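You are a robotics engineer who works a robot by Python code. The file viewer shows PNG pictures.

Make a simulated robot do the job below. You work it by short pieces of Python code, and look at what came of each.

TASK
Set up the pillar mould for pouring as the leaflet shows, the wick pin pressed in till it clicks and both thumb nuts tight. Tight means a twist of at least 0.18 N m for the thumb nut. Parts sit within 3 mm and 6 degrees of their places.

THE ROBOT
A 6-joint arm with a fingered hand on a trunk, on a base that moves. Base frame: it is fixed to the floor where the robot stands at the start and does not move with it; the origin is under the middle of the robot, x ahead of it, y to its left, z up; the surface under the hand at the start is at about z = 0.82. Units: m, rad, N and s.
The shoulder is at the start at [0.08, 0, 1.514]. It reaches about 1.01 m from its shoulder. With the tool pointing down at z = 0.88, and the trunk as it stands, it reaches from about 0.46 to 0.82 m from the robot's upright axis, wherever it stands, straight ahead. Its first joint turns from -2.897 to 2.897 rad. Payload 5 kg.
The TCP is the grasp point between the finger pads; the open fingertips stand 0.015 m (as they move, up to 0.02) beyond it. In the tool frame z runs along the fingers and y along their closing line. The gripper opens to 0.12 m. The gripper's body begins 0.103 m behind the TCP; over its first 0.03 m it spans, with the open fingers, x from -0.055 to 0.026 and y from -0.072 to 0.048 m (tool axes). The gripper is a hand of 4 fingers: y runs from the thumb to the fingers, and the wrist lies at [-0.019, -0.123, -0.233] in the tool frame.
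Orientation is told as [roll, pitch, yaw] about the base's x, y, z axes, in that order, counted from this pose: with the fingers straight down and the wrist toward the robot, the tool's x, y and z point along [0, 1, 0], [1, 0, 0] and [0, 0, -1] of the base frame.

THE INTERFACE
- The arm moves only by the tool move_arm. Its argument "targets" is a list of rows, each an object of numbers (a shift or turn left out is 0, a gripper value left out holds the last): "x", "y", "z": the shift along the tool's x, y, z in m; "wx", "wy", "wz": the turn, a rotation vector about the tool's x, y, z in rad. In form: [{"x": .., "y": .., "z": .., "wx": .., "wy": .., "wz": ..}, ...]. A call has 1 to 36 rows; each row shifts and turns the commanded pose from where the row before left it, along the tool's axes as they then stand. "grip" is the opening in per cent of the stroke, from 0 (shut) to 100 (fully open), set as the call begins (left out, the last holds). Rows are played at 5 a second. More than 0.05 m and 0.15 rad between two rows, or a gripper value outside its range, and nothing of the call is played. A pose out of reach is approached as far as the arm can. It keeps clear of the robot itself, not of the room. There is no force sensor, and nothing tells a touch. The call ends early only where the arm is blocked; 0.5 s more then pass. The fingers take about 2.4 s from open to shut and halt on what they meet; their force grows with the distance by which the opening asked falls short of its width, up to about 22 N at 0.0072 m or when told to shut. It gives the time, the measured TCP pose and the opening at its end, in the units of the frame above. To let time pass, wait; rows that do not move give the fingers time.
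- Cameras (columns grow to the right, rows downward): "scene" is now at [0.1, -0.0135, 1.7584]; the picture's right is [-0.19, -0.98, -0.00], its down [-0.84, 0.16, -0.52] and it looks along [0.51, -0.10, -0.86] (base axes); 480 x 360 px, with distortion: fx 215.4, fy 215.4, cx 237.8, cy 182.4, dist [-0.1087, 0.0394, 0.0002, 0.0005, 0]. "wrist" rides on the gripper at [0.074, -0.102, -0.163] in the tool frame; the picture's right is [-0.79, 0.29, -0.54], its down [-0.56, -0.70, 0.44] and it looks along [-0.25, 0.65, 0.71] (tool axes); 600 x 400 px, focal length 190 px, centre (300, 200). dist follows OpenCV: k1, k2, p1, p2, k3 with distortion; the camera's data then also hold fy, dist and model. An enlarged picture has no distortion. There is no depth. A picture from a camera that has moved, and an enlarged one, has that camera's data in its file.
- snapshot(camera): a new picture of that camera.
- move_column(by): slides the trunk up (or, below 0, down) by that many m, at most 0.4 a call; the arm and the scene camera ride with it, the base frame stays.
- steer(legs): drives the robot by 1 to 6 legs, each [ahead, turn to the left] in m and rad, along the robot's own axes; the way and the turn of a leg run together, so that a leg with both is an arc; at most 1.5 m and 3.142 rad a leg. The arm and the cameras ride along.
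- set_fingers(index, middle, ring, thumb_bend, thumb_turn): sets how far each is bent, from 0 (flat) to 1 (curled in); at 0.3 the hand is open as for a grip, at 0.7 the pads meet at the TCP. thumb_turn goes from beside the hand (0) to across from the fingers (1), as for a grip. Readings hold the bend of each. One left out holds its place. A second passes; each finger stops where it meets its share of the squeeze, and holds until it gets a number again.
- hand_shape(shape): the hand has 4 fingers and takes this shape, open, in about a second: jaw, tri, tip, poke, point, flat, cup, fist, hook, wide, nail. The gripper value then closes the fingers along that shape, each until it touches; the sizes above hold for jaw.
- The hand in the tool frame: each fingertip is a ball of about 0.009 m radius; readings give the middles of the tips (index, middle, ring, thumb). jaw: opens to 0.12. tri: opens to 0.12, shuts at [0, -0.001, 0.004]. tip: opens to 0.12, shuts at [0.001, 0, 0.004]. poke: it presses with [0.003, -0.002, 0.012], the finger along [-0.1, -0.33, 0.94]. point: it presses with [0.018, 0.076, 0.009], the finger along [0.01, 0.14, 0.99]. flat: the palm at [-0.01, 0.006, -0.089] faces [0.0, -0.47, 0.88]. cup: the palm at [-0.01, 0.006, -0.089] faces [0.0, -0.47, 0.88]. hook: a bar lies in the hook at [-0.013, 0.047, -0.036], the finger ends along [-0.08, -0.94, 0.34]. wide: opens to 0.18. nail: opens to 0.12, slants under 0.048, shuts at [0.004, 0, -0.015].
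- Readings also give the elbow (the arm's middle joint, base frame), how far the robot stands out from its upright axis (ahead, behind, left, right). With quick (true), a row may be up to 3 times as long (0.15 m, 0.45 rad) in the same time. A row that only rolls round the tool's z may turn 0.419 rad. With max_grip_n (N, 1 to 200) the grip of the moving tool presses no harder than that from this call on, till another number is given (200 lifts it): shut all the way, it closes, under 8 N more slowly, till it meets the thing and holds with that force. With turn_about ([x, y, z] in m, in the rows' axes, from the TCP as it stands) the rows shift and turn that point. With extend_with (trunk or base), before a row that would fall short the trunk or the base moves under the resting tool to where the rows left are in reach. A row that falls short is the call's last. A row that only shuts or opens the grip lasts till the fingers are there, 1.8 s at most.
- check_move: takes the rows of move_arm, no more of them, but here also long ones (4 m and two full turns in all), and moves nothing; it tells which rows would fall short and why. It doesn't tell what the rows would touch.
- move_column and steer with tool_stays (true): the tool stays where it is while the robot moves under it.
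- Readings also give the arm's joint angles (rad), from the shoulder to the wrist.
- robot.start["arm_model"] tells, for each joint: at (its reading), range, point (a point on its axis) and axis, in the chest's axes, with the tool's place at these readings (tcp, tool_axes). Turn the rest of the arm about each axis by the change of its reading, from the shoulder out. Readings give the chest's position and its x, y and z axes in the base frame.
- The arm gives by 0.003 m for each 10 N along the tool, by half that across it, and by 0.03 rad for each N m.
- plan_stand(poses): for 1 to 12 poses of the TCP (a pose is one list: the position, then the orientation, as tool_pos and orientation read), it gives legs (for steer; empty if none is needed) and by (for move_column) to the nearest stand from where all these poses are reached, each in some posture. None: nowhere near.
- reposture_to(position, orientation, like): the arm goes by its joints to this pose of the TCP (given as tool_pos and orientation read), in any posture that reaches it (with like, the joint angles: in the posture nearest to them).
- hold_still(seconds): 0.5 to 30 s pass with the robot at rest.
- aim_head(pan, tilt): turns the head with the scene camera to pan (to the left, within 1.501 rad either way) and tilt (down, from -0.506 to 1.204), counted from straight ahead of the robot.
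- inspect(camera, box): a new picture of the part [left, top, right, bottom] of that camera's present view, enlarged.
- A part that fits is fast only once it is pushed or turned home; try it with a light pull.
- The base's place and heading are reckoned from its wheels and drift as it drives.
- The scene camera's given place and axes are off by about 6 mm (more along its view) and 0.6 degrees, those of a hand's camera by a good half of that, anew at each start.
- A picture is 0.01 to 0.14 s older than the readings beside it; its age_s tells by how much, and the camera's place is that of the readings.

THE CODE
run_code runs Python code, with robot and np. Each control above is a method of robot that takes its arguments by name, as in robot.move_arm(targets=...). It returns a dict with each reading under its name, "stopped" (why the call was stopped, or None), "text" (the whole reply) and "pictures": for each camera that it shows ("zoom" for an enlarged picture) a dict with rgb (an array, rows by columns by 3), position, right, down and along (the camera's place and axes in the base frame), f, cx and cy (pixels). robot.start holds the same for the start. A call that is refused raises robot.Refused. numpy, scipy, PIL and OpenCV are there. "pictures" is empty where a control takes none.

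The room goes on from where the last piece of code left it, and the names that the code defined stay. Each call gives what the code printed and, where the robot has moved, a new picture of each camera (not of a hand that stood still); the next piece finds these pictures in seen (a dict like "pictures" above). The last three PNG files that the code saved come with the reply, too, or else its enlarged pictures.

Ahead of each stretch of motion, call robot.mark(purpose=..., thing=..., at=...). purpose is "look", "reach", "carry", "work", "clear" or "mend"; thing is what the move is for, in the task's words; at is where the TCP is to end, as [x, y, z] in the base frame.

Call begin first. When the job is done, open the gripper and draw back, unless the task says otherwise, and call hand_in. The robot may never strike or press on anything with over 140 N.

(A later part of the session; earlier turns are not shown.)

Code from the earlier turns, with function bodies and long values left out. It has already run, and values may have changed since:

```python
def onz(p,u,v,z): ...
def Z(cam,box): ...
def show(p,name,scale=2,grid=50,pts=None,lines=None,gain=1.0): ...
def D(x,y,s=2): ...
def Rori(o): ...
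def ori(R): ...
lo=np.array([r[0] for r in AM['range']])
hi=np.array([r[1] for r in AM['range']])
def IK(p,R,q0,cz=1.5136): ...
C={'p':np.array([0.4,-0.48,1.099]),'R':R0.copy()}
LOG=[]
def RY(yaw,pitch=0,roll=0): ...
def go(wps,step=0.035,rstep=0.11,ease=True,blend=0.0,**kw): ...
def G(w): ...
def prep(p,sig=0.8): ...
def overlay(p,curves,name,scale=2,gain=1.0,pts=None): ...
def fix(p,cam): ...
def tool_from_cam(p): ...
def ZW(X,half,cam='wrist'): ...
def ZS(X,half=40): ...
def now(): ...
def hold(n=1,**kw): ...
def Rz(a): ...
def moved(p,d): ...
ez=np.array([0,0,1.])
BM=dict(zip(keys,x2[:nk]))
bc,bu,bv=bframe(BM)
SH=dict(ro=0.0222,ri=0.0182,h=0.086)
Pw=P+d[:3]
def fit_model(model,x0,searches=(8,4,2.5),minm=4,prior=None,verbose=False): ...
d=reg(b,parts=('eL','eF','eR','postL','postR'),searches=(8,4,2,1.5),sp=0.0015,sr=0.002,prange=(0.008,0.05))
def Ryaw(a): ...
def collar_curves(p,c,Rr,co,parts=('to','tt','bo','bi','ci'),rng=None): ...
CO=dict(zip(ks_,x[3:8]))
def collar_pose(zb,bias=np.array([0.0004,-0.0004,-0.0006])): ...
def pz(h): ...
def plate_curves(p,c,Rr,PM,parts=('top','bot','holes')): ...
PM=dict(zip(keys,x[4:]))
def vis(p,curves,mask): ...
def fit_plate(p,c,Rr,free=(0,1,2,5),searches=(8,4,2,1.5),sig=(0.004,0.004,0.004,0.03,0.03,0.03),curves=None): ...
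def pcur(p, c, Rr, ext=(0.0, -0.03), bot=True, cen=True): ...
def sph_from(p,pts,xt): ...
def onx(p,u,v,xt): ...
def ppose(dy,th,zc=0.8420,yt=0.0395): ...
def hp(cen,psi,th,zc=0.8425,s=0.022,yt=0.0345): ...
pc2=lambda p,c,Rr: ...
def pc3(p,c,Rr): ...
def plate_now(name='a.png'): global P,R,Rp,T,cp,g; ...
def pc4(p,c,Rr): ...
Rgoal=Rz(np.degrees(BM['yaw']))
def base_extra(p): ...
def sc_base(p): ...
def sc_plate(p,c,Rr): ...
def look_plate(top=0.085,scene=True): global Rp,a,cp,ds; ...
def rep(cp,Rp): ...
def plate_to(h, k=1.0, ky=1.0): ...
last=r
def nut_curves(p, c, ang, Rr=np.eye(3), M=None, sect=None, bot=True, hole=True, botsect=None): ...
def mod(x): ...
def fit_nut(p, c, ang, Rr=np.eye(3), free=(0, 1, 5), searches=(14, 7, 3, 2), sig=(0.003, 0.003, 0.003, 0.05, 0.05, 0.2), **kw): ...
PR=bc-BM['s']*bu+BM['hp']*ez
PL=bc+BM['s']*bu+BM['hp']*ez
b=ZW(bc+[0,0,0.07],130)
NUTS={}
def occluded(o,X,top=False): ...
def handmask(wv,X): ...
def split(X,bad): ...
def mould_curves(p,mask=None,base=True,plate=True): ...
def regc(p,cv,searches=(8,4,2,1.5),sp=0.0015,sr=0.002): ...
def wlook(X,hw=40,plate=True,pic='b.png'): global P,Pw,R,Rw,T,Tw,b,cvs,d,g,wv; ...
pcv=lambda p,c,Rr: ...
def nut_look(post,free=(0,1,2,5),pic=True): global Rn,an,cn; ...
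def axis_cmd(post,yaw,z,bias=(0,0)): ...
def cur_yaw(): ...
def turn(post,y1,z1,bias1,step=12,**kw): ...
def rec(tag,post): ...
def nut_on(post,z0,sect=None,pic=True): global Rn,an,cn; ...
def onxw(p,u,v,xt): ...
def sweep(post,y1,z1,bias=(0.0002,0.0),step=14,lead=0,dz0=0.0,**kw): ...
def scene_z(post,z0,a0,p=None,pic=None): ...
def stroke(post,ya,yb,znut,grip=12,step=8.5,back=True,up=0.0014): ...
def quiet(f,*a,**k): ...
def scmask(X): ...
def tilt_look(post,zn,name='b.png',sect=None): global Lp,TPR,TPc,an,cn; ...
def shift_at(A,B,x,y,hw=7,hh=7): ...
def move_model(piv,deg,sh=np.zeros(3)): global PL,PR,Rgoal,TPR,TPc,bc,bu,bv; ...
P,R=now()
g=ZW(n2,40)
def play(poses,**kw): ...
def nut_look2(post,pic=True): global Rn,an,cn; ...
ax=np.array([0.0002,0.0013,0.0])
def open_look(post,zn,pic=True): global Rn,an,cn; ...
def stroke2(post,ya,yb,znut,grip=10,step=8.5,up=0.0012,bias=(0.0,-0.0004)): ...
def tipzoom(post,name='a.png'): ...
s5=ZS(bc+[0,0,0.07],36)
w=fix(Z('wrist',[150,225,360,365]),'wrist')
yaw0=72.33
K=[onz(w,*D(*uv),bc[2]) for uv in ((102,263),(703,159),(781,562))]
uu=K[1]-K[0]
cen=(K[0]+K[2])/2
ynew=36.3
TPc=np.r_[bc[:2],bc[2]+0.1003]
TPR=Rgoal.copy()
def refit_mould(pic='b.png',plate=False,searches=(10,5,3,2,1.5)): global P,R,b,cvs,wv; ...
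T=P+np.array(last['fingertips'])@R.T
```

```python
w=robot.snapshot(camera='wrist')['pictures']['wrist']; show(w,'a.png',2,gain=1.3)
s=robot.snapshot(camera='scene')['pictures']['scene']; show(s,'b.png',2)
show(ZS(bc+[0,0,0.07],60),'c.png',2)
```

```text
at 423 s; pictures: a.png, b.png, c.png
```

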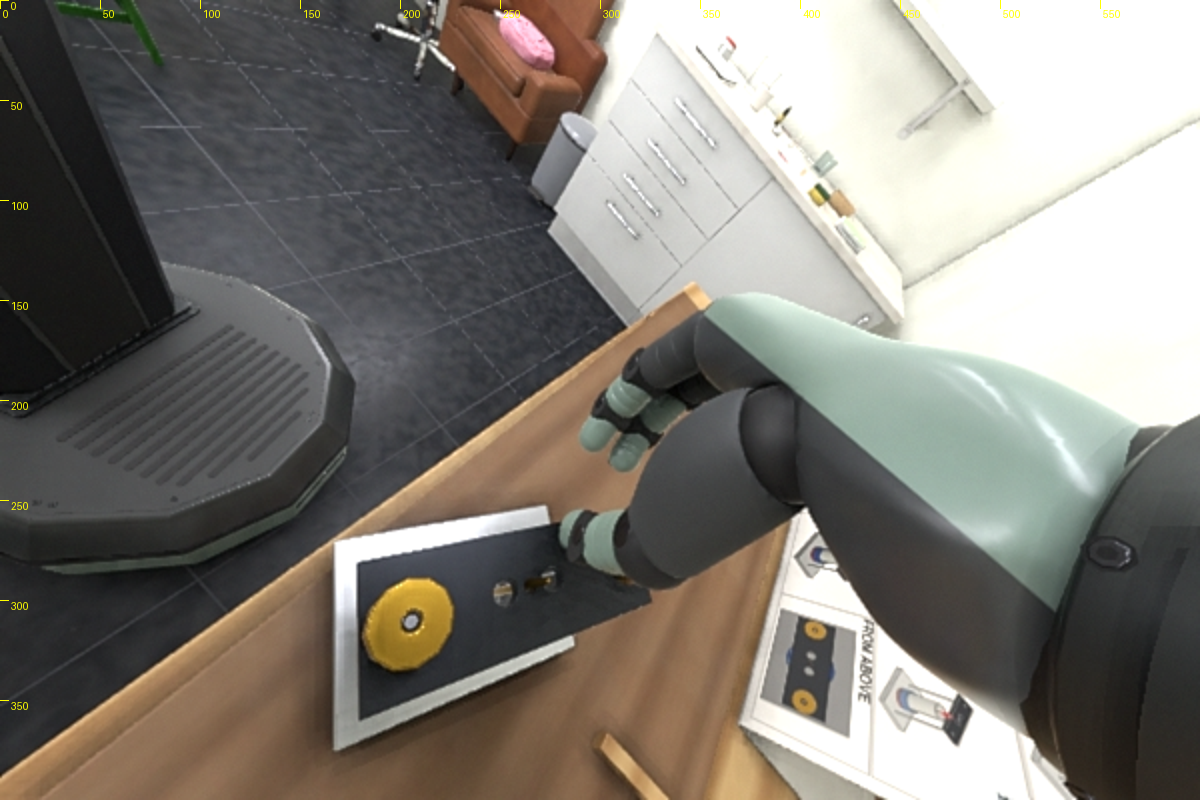

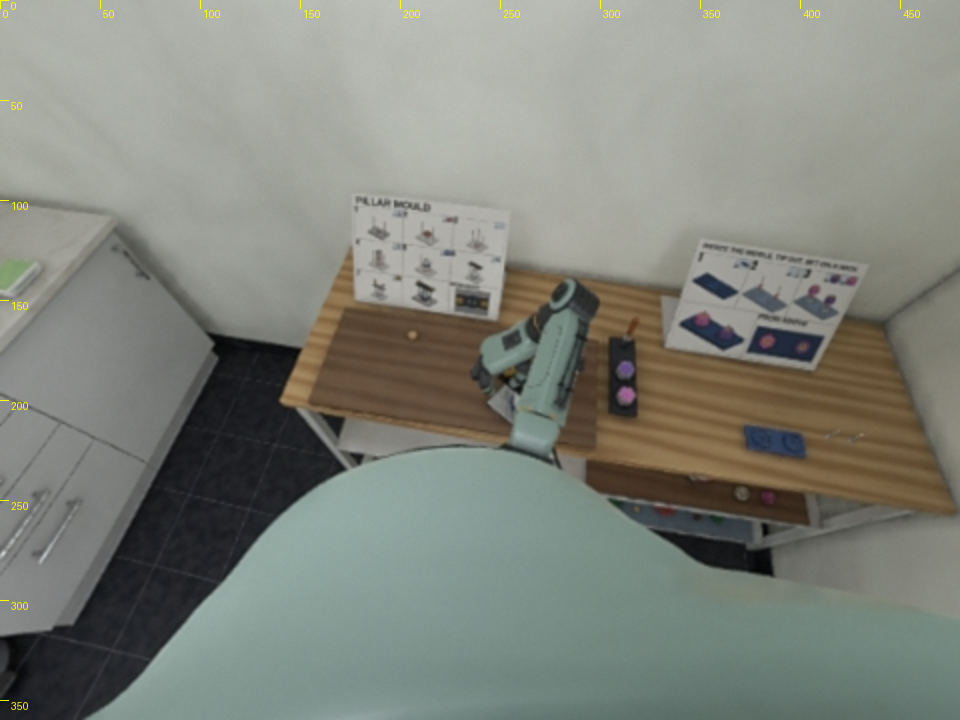

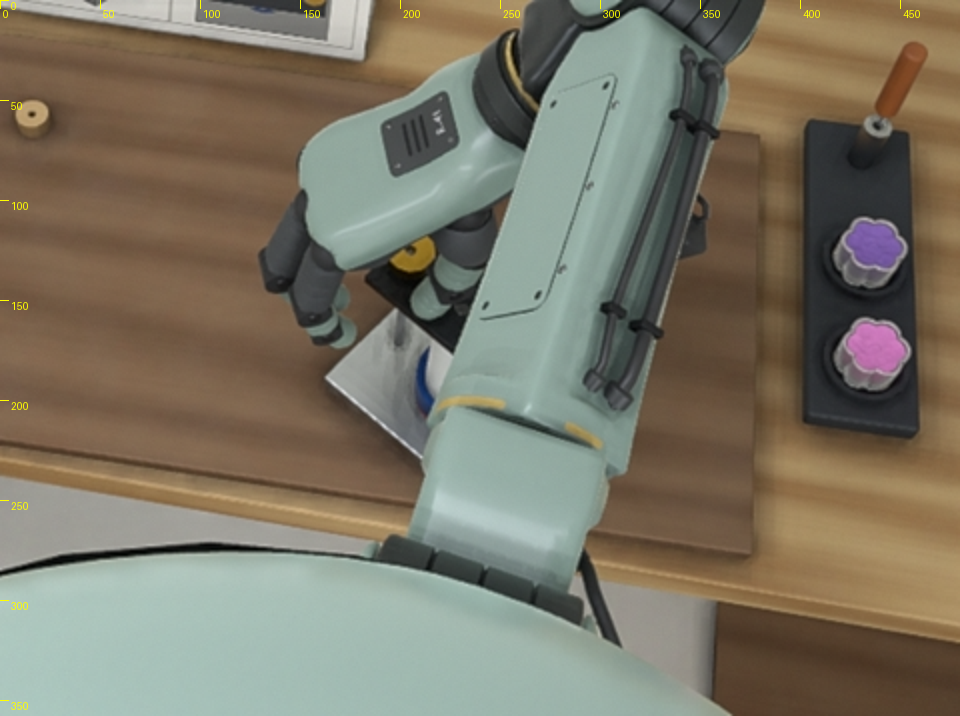

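```python
print(BM); print(PM); print(CO); print(NUTS, ax)
q0=np.array(last['joint angles']); cz=1.549
P0=np.array(last['tool_pos']); R0=Rori(last['orientation'])
P,R=now()
th=np.array([0,-0.0276,0.0041]); T0=P+R@th; print('thumb',T0)
print(lo,hi)
def about(yaw,dz): 
    Rr=RY(yaw,-0.1); p=T0+dz*ez-Rr@th; return p,Rr
q=q0
for yaw,dz in ((88,0),(86,0.005),(84,0.012),(82,0.02),(78,0.03),(70,0.04),(40,0.045),(0,0.045),(-54,0.045)):
    p,Rr=about(yaw,dz); q,e=IK(p,Rr,q,cz); print(yaw,dz,p.round(4),q.round(3),round(e,5))
for yaw,z in((-54,1.0),(-54,0.949),(-17.7,0.949)):
    q,e=IK(np.r_[bc[:2],z],RY(yaw),q,cz); print(yaw,z,q.round(3),round(e,5))
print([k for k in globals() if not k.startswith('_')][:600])
```

```text
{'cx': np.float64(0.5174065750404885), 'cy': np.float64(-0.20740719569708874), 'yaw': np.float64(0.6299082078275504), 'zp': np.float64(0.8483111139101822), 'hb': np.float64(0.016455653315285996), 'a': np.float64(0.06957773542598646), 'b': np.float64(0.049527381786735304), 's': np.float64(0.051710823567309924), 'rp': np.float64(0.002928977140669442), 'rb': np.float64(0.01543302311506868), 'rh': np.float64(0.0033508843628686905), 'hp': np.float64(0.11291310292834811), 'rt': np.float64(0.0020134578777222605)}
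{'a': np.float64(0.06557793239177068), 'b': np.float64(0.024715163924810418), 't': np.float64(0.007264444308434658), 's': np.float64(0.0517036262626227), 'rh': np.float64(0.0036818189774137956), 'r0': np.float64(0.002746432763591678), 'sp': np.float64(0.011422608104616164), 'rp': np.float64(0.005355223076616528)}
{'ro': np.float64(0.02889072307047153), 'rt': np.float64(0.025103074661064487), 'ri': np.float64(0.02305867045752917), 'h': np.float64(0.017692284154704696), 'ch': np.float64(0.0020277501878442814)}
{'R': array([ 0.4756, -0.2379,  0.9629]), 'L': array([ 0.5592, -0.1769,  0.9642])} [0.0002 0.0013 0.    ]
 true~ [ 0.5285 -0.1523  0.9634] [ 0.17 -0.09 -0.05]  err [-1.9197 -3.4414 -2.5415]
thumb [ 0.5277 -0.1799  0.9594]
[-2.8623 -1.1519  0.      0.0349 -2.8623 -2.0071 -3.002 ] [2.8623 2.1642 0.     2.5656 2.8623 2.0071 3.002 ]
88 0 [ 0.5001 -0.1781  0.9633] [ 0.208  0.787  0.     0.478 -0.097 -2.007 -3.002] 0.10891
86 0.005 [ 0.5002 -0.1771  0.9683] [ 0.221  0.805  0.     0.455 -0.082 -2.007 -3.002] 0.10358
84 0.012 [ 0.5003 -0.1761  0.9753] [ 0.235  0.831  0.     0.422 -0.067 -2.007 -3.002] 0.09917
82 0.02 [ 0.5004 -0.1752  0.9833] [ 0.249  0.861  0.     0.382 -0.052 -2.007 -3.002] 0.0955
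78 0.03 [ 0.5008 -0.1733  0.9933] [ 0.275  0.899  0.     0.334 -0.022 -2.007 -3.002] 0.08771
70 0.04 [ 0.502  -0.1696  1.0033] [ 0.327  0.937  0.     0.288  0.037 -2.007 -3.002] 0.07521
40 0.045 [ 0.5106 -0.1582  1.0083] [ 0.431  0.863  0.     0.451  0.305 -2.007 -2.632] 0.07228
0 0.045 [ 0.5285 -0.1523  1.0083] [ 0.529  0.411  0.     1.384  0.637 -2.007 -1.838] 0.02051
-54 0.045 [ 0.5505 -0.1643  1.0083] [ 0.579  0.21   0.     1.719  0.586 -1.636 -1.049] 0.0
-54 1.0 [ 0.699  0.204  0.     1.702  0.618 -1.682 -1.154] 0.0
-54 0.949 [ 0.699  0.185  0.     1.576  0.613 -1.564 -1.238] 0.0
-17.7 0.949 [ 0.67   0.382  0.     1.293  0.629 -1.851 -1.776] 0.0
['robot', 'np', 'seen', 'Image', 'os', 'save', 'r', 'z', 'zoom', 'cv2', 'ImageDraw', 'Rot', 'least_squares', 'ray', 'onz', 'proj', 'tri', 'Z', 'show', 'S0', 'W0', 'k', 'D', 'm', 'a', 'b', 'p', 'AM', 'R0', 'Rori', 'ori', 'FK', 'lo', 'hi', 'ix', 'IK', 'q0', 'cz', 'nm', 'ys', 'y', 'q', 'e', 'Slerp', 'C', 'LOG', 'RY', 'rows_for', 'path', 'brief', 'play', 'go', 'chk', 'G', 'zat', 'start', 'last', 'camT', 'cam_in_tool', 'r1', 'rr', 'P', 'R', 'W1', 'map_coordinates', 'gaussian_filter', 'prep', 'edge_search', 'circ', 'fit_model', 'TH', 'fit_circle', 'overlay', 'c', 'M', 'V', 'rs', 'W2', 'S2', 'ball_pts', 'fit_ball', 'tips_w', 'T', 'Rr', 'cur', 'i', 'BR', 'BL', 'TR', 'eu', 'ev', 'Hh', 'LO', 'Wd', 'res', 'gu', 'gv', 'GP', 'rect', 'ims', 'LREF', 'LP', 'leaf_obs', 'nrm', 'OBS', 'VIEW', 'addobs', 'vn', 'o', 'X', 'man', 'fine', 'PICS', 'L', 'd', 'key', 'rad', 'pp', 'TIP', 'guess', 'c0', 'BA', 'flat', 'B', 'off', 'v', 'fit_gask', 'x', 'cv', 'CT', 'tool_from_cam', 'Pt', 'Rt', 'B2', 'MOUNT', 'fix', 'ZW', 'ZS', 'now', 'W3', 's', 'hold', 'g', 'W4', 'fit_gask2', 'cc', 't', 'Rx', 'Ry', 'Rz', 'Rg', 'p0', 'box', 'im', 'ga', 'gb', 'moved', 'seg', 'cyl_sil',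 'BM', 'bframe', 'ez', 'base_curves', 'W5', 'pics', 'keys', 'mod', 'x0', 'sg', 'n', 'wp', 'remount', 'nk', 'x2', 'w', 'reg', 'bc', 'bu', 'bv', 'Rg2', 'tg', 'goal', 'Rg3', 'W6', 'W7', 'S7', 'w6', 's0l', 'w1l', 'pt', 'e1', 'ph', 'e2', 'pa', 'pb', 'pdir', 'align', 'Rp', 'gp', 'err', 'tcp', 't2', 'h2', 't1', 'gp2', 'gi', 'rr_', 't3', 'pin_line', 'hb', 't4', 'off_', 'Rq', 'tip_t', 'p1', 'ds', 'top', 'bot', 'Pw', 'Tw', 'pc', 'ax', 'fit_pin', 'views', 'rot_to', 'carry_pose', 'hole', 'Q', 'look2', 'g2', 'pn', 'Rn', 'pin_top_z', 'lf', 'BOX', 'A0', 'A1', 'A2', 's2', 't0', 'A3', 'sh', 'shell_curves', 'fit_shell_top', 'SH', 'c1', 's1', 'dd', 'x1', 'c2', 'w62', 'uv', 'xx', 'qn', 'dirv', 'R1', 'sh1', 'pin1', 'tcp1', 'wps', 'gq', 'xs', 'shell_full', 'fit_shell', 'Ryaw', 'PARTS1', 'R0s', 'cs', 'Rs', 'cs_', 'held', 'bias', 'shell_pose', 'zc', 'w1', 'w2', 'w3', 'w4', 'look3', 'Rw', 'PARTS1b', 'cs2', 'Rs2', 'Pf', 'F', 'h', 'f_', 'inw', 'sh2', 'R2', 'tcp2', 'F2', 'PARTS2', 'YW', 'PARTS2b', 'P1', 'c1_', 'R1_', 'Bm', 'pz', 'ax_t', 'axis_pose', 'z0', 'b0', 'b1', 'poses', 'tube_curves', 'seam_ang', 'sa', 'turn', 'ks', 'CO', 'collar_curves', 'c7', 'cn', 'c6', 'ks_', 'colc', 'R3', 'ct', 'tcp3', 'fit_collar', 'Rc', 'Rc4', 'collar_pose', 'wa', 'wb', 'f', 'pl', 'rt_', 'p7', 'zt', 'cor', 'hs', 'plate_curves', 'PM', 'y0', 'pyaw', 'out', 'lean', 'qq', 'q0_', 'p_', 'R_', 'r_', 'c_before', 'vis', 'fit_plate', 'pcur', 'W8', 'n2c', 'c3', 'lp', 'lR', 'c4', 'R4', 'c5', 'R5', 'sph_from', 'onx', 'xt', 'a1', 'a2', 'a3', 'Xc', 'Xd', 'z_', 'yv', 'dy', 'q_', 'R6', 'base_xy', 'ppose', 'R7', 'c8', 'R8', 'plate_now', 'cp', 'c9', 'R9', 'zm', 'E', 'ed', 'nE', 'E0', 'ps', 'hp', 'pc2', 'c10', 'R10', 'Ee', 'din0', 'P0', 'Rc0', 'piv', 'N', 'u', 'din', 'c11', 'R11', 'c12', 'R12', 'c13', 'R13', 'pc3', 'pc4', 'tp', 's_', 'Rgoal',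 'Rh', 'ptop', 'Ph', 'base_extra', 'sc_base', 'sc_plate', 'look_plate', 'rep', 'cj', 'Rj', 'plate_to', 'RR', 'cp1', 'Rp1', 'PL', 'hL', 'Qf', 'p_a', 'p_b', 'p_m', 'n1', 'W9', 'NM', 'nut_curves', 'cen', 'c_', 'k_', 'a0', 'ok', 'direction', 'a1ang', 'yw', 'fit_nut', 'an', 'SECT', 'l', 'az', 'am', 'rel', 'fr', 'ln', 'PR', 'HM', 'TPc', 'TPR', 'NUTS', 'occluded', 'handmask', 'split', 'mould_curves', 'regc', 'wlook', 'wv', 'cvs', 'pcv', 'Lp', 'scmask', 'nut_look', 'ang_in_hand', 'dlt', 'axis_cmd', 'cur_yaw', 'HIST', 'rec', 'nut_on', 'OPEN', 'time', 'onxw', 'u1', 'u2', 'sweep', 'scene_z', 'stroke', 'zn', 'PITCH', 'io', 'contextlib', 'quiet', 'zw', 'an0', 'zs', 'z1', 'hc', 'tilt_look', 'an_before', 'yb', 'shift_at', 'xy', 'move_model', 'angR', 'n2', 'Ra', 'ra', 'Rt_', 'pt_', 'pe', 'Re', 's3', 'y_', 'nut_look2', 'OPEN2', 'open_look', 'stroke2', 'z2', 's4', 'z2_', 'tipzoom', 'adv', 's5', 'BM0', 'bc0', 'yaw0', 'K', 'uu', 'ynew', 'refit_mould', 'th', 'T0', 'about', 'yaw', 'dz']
at 423 s; pictures: none, as the robot has not moved
```

```python
R0=np.array([[0,1,0],[1,0,0],[0,0,-1.]])
print(np.degrees(ori(C['R'])), RY(88,-0.1))
P,R=now(); thb=np.array([0,-0.0276,0.0041]); Tth=P+R@thb; print('thumb',Tth)
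def about(yaw,dz): 
    Rr=RY(yaw,-0.1); p=Tth+dz*ez-Rr@thb; return p,Rr
q=np.array(last['joint angles'])
for yaw,dz in ((88,0),(86,0.005),(84,0.012),(82,0.02),(78,0.03),(70,0.04),(40,0.045),(0,0.045),(-54,0.045)):
    p,Rr=about(yaw,dz); q,e=IK(p,Rr,q,1.549); print(yaw,dz,p.round(4),q.round(3),round(e,5))
for yaw,z_ in((-54,1.0),(-54,0.949),(-17.7,0.949)):
    q,e=IK(np.r_[bc[:2],z_],RY(yaw),q,1.549); print(yaw,z_,q.round(3),round(e,5))
print(SH)
```

```text
[ 0.  -0.1 88. ] [[-0.9994  0.0349  0.0001]
 [ 0.0349  0.9994  0.0017]
 [ 0.      0.0017 -1.    ]]
 true~ [ 0.5285 -0.1523  0.9634] [-0.09  0.11 88.19]  err [-1.9197 -3.4414 -2.5415]
thumb [ 0.5277 -0.1799  0.9594]
88 0 [ 0.5286 -0.1523  0.9635] [ 0.537  0.41   0.     1.289  0.612 -1.972 -1.907] 0.0
86 0.005 [ 0.5296 -0.1523  0.9685] [ 0.541  0.403  0.     1.314  0.623 -1.969 -1.868] 0.0
84 0.012 [ 0.5305 -0.1524  0.9755] [ 0.545  0.397  0.     1.345  0.634 -1.971 -1.826] 0.0
82 0.02 [ 0.5315 -0.1525  0.9835] [ 0.549  0.391  0.     1.377  0.646 -1.974 -1.782] 0.0
78 0.03 [ 0.5334 -0.1529  0.9935] [ 0.556  0.379  0.     1.426  0.662 -1.965 -1.705] 0.0
70 0.04 [ 0.5371 -0.1539  1.0035] [ 0.568  0.352  0.     1.497  0.678 -1.923 -1.572] 0.0
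40 0.045 [ 0.5488 -0.1621  1.0085] [ 0.585  0.232  0.     1.686  0.622 -1.682 -1.137] 0.0
0 0.045 [ 0.5552 -0.1799  1.0085] [ 0.516  0.091  0.     1.871  0.307 -1.39  -0.482] 0.0
-54 0.045 [ 0.5439 -0.2022  1.0085] [ 0.295  0.063  0.     1.906 -0.376 -1.436  0.596] 0.0
-54 1.0 [ 0.33   0.002  0.     1.951 -0.358 -1.411  0.571] 0.0
-54 0.949 [ 0.33  -0.022  0.     1.826 -0.371 -1.272  0.626] 0.0
-17.7 0.949 [ 0.541 -0.029  0.     1.833  0.15  -1.175 -0.244] 0.0
{'ro': np.float64(0.022246207077466162), 'ri': np.float64(0.018073627848661736), 'h': 0.084}
at 423 s; pictures: none, as the robot has not moved
```

```python
C['p']=P.copy(); C['R']=RY(88,-0.1)
ygrip=np.degrees(BM['yaw'])-90
robot.mark(purpose='mend',thing='pillar mould (pushed round on the mat)',at=[float(bc[0]),float(bc[1]),1.0])
rise=[about(87.5,0.003),about(86,0.010),about(83,0.020),about(78,0.031),about(71,0.039)]
play(rise)
go([(np.r_[bc[:2],1.003],RY(ygrip,-0.1))],step=0.03,rstep=0.145,grip=G(0.072),max_grip_n=12)
now()
w=robot.snapshot(camera='wrist')['pictures']['wrist']
refit_mould('a.png'); show(ZW(bc+[0,0,0.07],75),'b.png',2,gain=1.4); show(ZS(bc+[0,0,0.07],36),'c.png',2,gain=1.3)
```

```text
t 424.8 stopped None 
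 pos [ 0.5359 -0.151   1.0038] cmd [ 0.5366 -0.1538  1.0025] ori [ 0.   -0.06 71.22] cmd [ 0.  -0.1 71. ] 
 w 0.0338 bend [0.59, 0.59, 0.95, 0.59, 1.0] q [0.56, 0.351, 0.0, 1.496, 0.675, -1.93, -1.583] chest [-0.0008, 0.0011, 1.5497] 
 tips [[0.0116, 0.0262, 0.0052], [-0.011, 0.0256, 0.0041], [-0.0329, -0.0098, -0.0648], [0.0, -0.0276, 0.0041]]
t 428.7 stopped None 
 pos [ 0.5177 -0.2041  1.003 ] cmd [ 0.5174 -0.2074  1.003 ] ori [  0.11  -0.4  -54.09] cmd [ -0.    -0.1  -53.91] 
 w 0.0701 bend [0.46, 0.46, 0.95, 0.47, 1.0] q [0.319, -0.003, 0.0, 1.962, -0.367, -1.412, 0.581] chest [-0.0007, 0.0012, 1.5497] 
 tips [[0.011, 0.0451, 0.0046], [-0.011, 0.0441, 0.004], [-0.0329, -0.0098, -0.0648], [0.0002, -0.0463, 0.0039]]
 true~ [ 0.5181 -0.2052  1.0025] [  0.22  -0.52 -54.18]  err [ 0.7377  2.2536 -0.5388]
mould moved [1.97 3.07] 0.12 res 0.11 66 bc [ 0.5194 -0.2043  0.8483] yaw 36.21
at 429 s; pictures: scene, wrist, a.png, b.png, c.png
```

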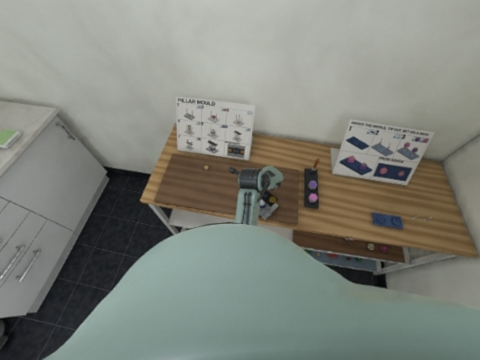

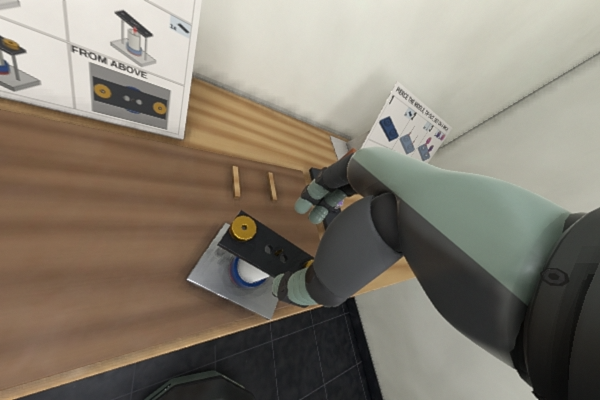

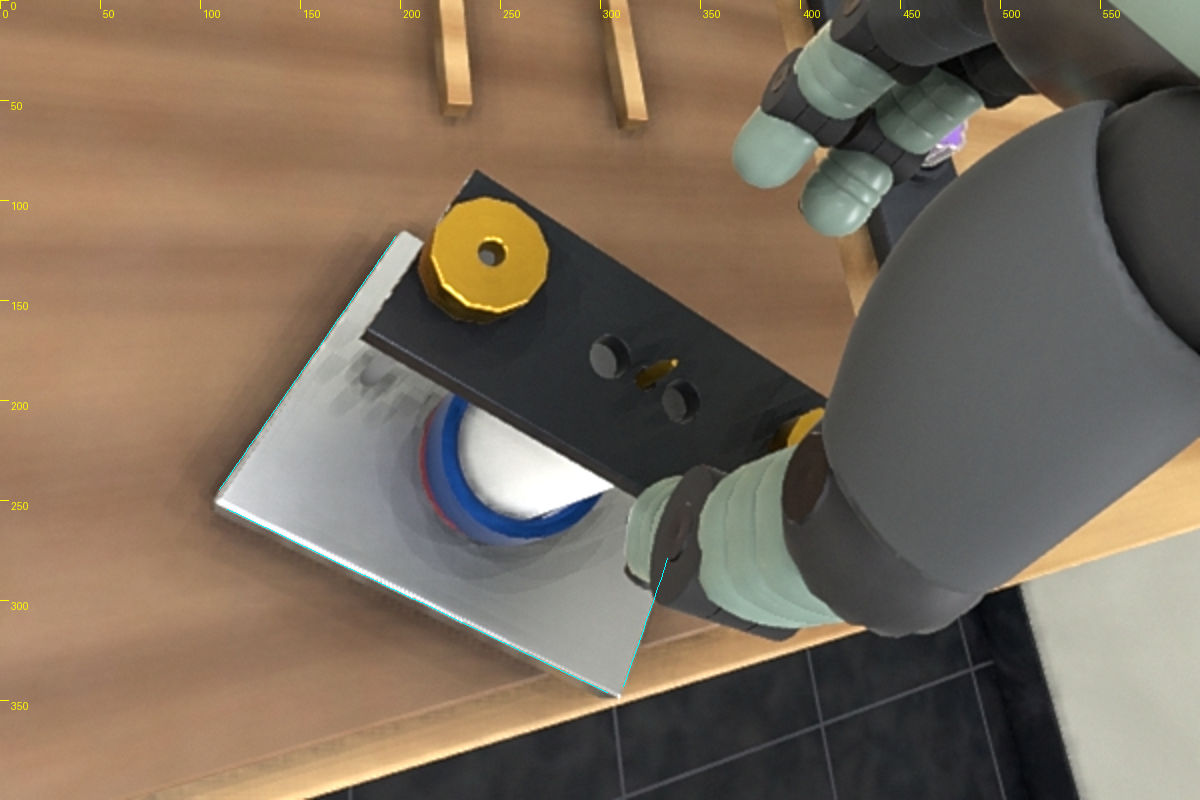

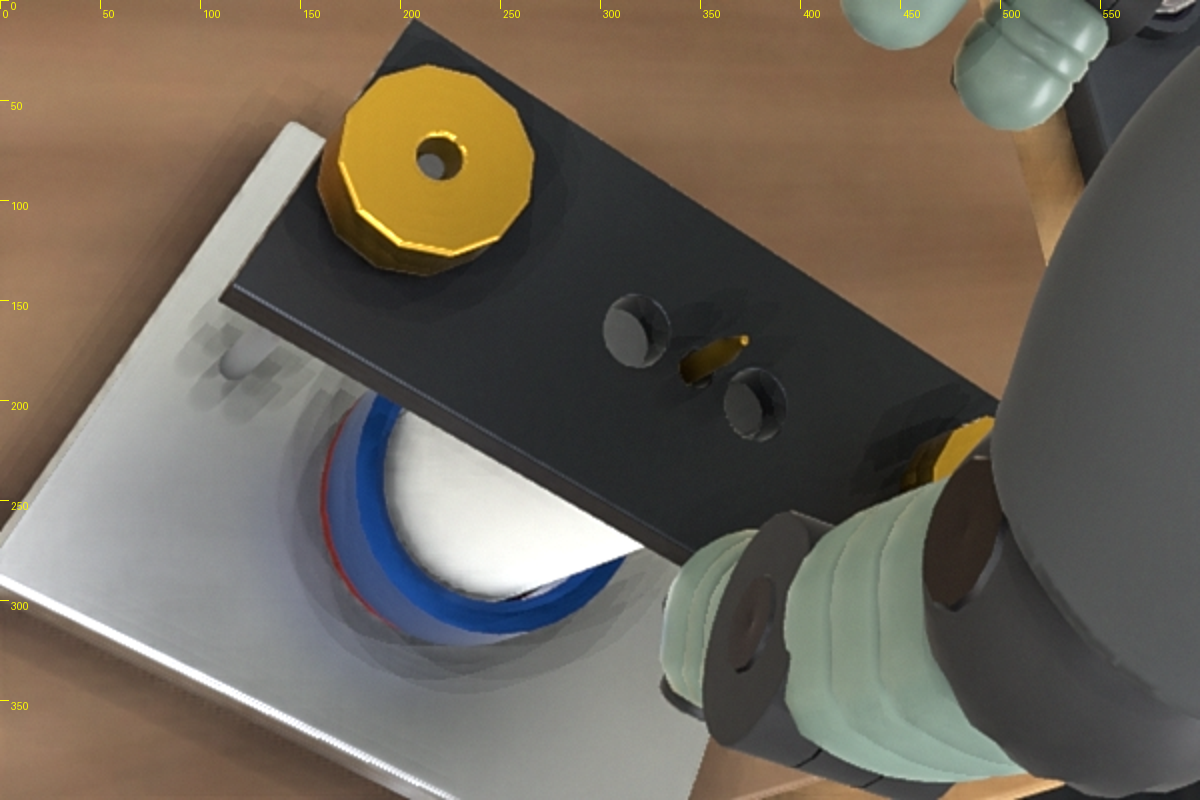

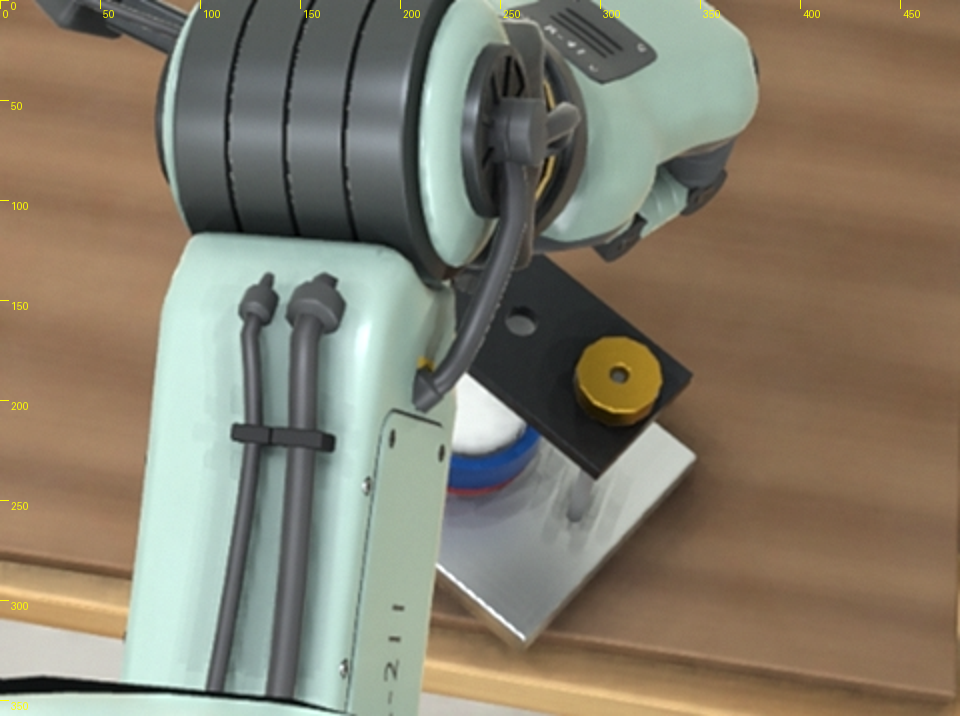

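```python
wlook(bc+[0,0,0.1],70,pic='a.png')
Lp=[(X-TPc)@TPR for X in mould_curves(b,lambda X:handmask(wv,X),base=False)]
c_,R_=fit_plate(b,TPc,TPR,free=(0,1,2,3,4,5),searches=(6,3,2,1.5),sig=(0.001,0.001,0.002,0.02,0.02,0.02),curves=pcv)
print('plate-bc',((c_-bc)*1000).round(2),'left up',R_[2,0]*103.4,'in tool',((c_-Pw)@Rw*1000).round(1), 'TPc-bc',(TPc-bc)*1000)
overlay(b,cvs+pcv(b,c_,R_),'a.png',gain=1.4)
tipzoom(PL,'b.png')
show(moved(ZW(bc+0.02*bu+[0,0,0.02],30),d),'c.png',2,gain=0.9)
```

```text
reg [ 0.96  2.24 -1.61 -7.38  3.44  1.24] 0.23 152
 Pw-cmd [ 1.3   3.32 -1.21] ori [ -0.18  -0.75 -54.11]
 plate [ 0.5192 -0.2047  0.9477] yaw 35.49 n [-0.0032  0.0192  0.9998] 0.17 83 [0.1  0.18 0.41 8.4  7.61 3.24]
plate-bc [-0.17 -0.33 99.44] left up -0.8802856526360255 in tool [ 0.2  0.1 54. ] TPc-bc [  0.    0.  100.3]
at 429 s; pictures: a.png, b.png, c.png
```

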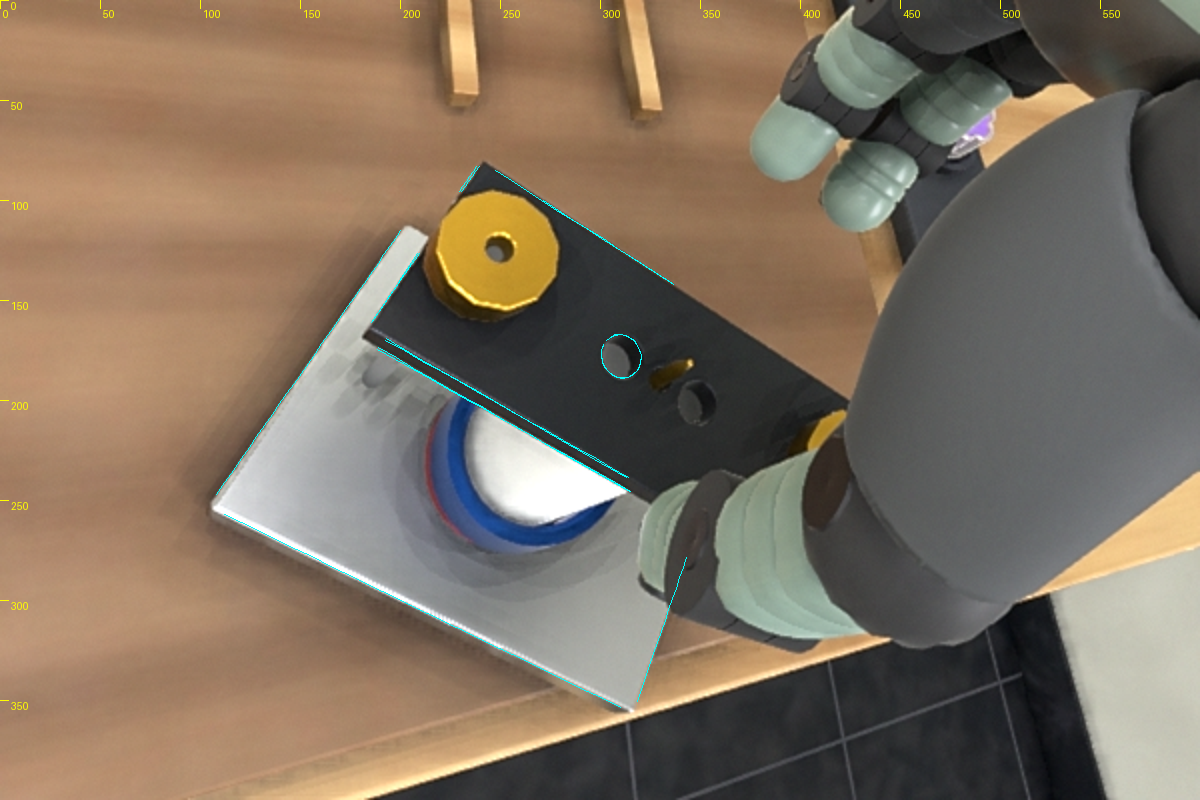

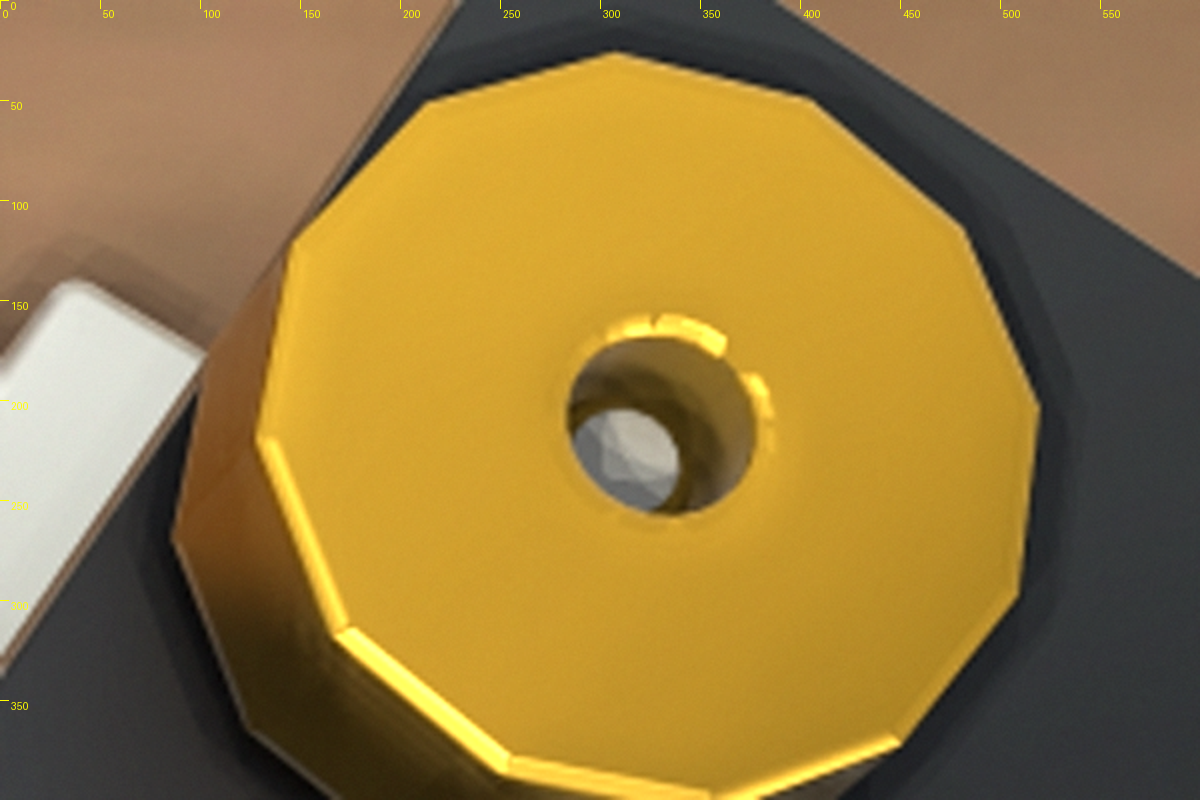

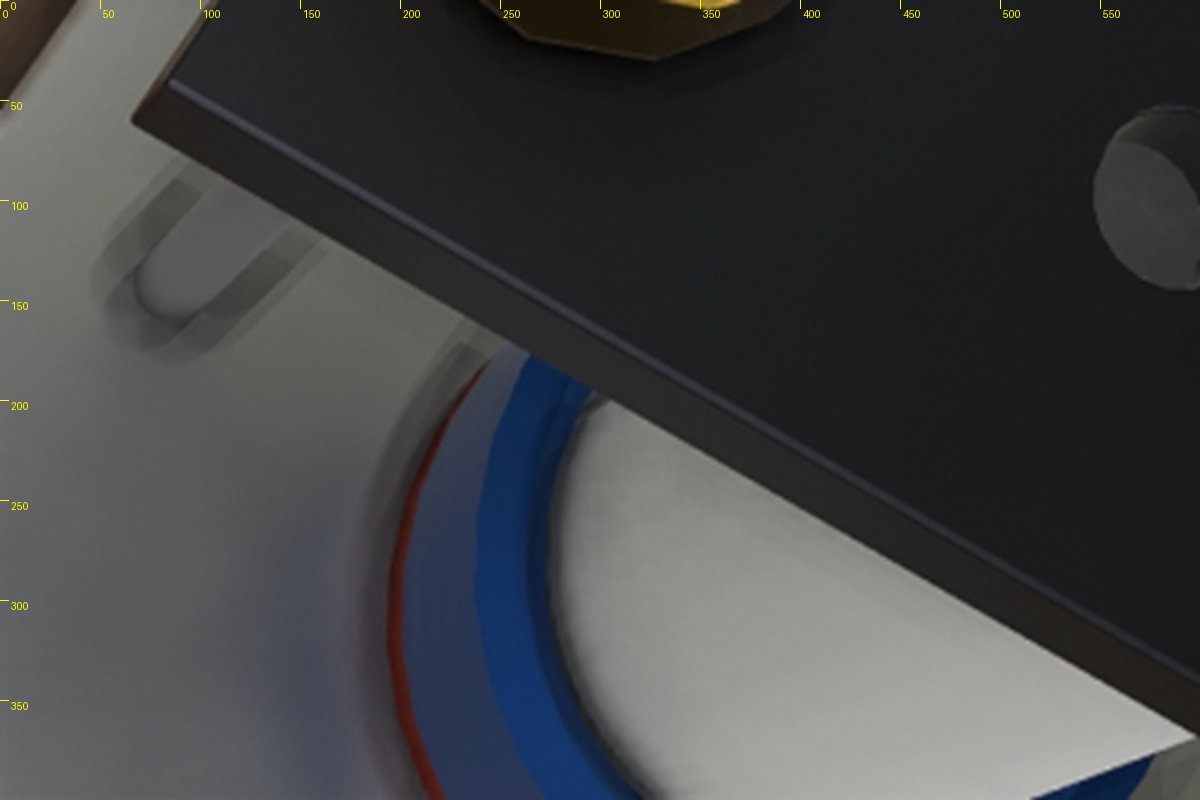

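```python
pg=C['p']+C['R']@np.array([0.0002,0.0006,0.0532])
robot.mark(purpose='mend',thing='pillar mould, by its top plate',at=[float(v) for v in pg])
go([(pg,RY(ygrip-0.4,-0.1))],step=0.016)
hold(1,grip=G(0.035),max_grip_n=12)
wlook(bc+[0,0,0.1],70,pic=None)
Lp=[(X-TPc)@TPR for X in mould_curves(b,lambda X:handmask(wv,X),base=False)]
c_,R_=fit_plate(b,TPc,TPR,free=(0,1,2,3,4,5),searches=(6,3,2,1.5),sig=(0.001,0.001,0.002,0.02,0.02,0.02),curves=pcv)
print('plate-bc',((c_-bc)*1000).round(2),'in tool',((c_-Pw)@Rw*1000).round(1))
overlay(b,cvs+pcv(b,c_,R_),'a.png',gain=1.4); show(g,'b.png',2,gain=1.5)
```

```text
t 430.2 stopped None 
 pos [ 0.5171 -0.2057  0.9492] cmd [ 0.518  -0.2078  0.9498] ori [  0.    -0.34 -54.37] cmd [ -0.    -0.1  -54.31] 
 w 0.0701 bend [0.46, 0.46, 0.95, 0.47, 1.0] q [0.321, -0.026, 0.0, 1.829, -0.382, -1.272, 0.642] chest [-0.0005, 0.0011, 1.5497] 
 tips [[0.011, 0.0451, 0.0046], [-0.011, 0.0441, 0.004], [-0.0329, -0.0098, -0.0648], [0.0002, -0.0463, 0.0039]]
t 431.7 stopped None 
 pos [ 0.5175 -0.2058  0.9492] cmd [ 0.518  -0.2078  0.9498] ori [  0.    -0.34 -54.37] cmd [ -0.    -0.1  -54.31] 
 w 0.0448 bend [0.55, 0.55, 0.99, 0.55, 1.0] q [0.319, -0.026, 0.0, 1.827, -0.384, -1.272, 0.644] chest [-0.0005, 0.0008, 1.5497] 
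 tips [[0.0119, 0.031, 0.0047], [-0.0112, 0.0311, 0.0052], [-0.0333, -0.0076, -0.073], [-0.0002, -0.0334, 0.0033]]
 reg [-0.06  1.49 -0.96 -6.81  3.18  0.46] 0.2 114
 Pw-cmd [ 0.74  2.22 -1.08] ori [ -0.3   -0.66 -54.5 ]
 plate [ 0.5191 -0.2046  0.9482] yaw 35.39 n [-0.004   0.0236  0.9997] 0.08 38 [ 0.32  0.59  1.46  9.28 10.63  3.43]
plate-bc [-0.29 -0.24 99.93] in tool [ 0.9 -0.6  0.5]
at 432 s; pictures: scene, wrist, a.png, b.png
```

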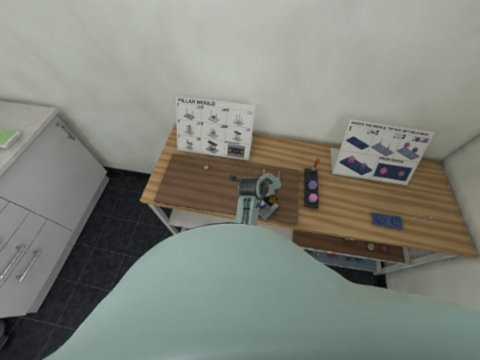

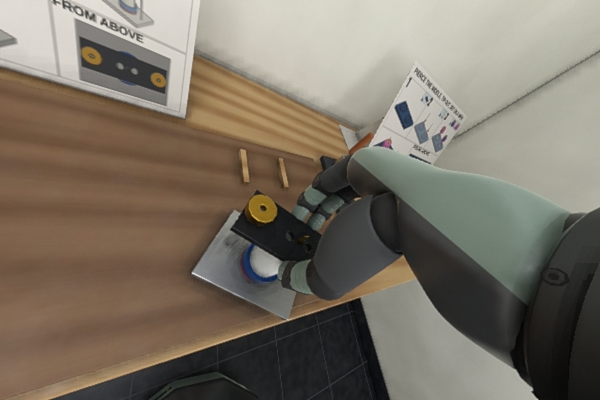

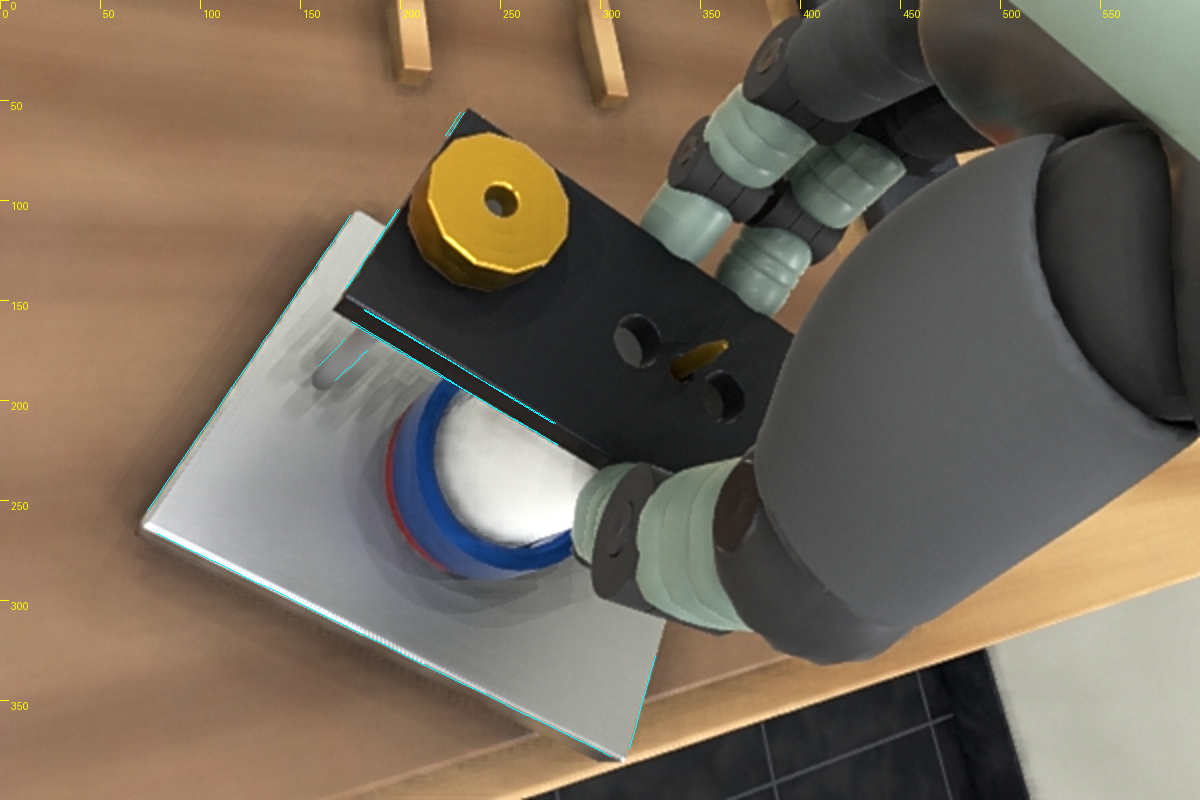

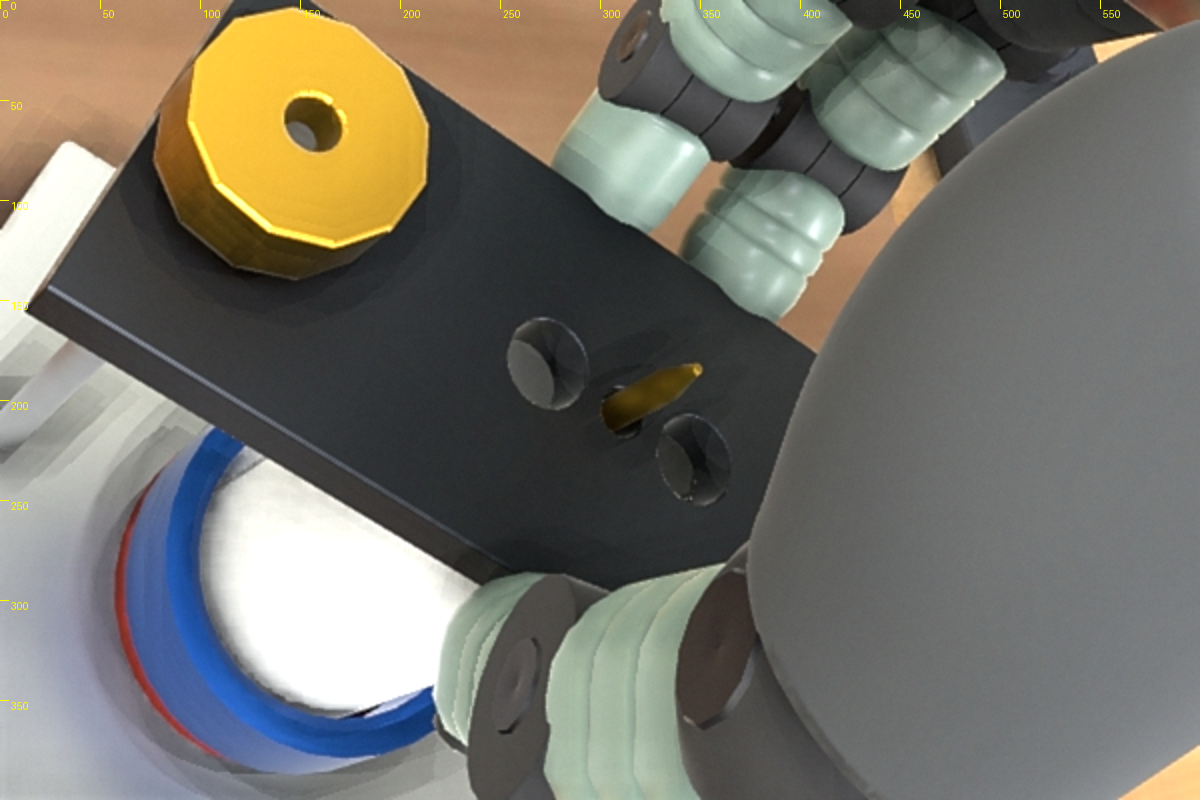

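```python
zs_=moved(ZW(bc+0.0222*bu+[0,0,0.026],8),d)
refs=[np.array([bc+0.02225*(Rz(a_)@bu)+[0,0,h_] for h_ in (0.018,0.034)]) for a_ in (-6,0,6)]
show(zs_,'a.png',2,gain=1.2); overlay(zs_,refs,'b.png',gain=1.2)
sh_=np.array([-0.004,0.009,0]); dturn=np.degrees(yaw0)-np.degrees(BM['yaw']) if yaw0<7 else yaw0-np.degrees(BM['yaw'])
print(dturn)
pe_=C['p']+sh_
robot.mark(purpose='mend',thing='pillar mould, turned back to its place',at=[float(v) for v in pe_])
go([(pe_,RY(cur_yaw()+dturn+1.8,-0.1))],step=0.002,rstep=0.07)
move_model(bc.copy(),dturn,sh_)
refit_mould('c.png')
```

```text
36.1163856434816
t 434.2 stopped None 
 pos [ 0.5148 -0.1984  0.9501] cmd [ 0.514  -0.1988  0.9498] ori [ -0.4   -0.29 -17.76] cmd [  0.    -0.1  -16.39] 
 w 0.0469 bend [0.51, 0.58, 1.0, 0.55, 1.0] q [0.517, -0.049, 0.0, 1.855, 0.129, -1.169, -0.22] chest [0.0001, -0.0018, 1.5497] 
 tips [[0.0104, 0.0371, 0.0038], [-0.0119, 0.028, 0.0031], [-0.033, -0.0043, -0.0785], [0.0011, -0.0315, 0.0033]]
mould moved [0.39 2.24] -11.32 res 0.54 23 bc [ 0.5158 -0.1931  0.8483] yaw 61.01
at 434 s; pictures: scene, wrist, a.png, b.png, c.png
```

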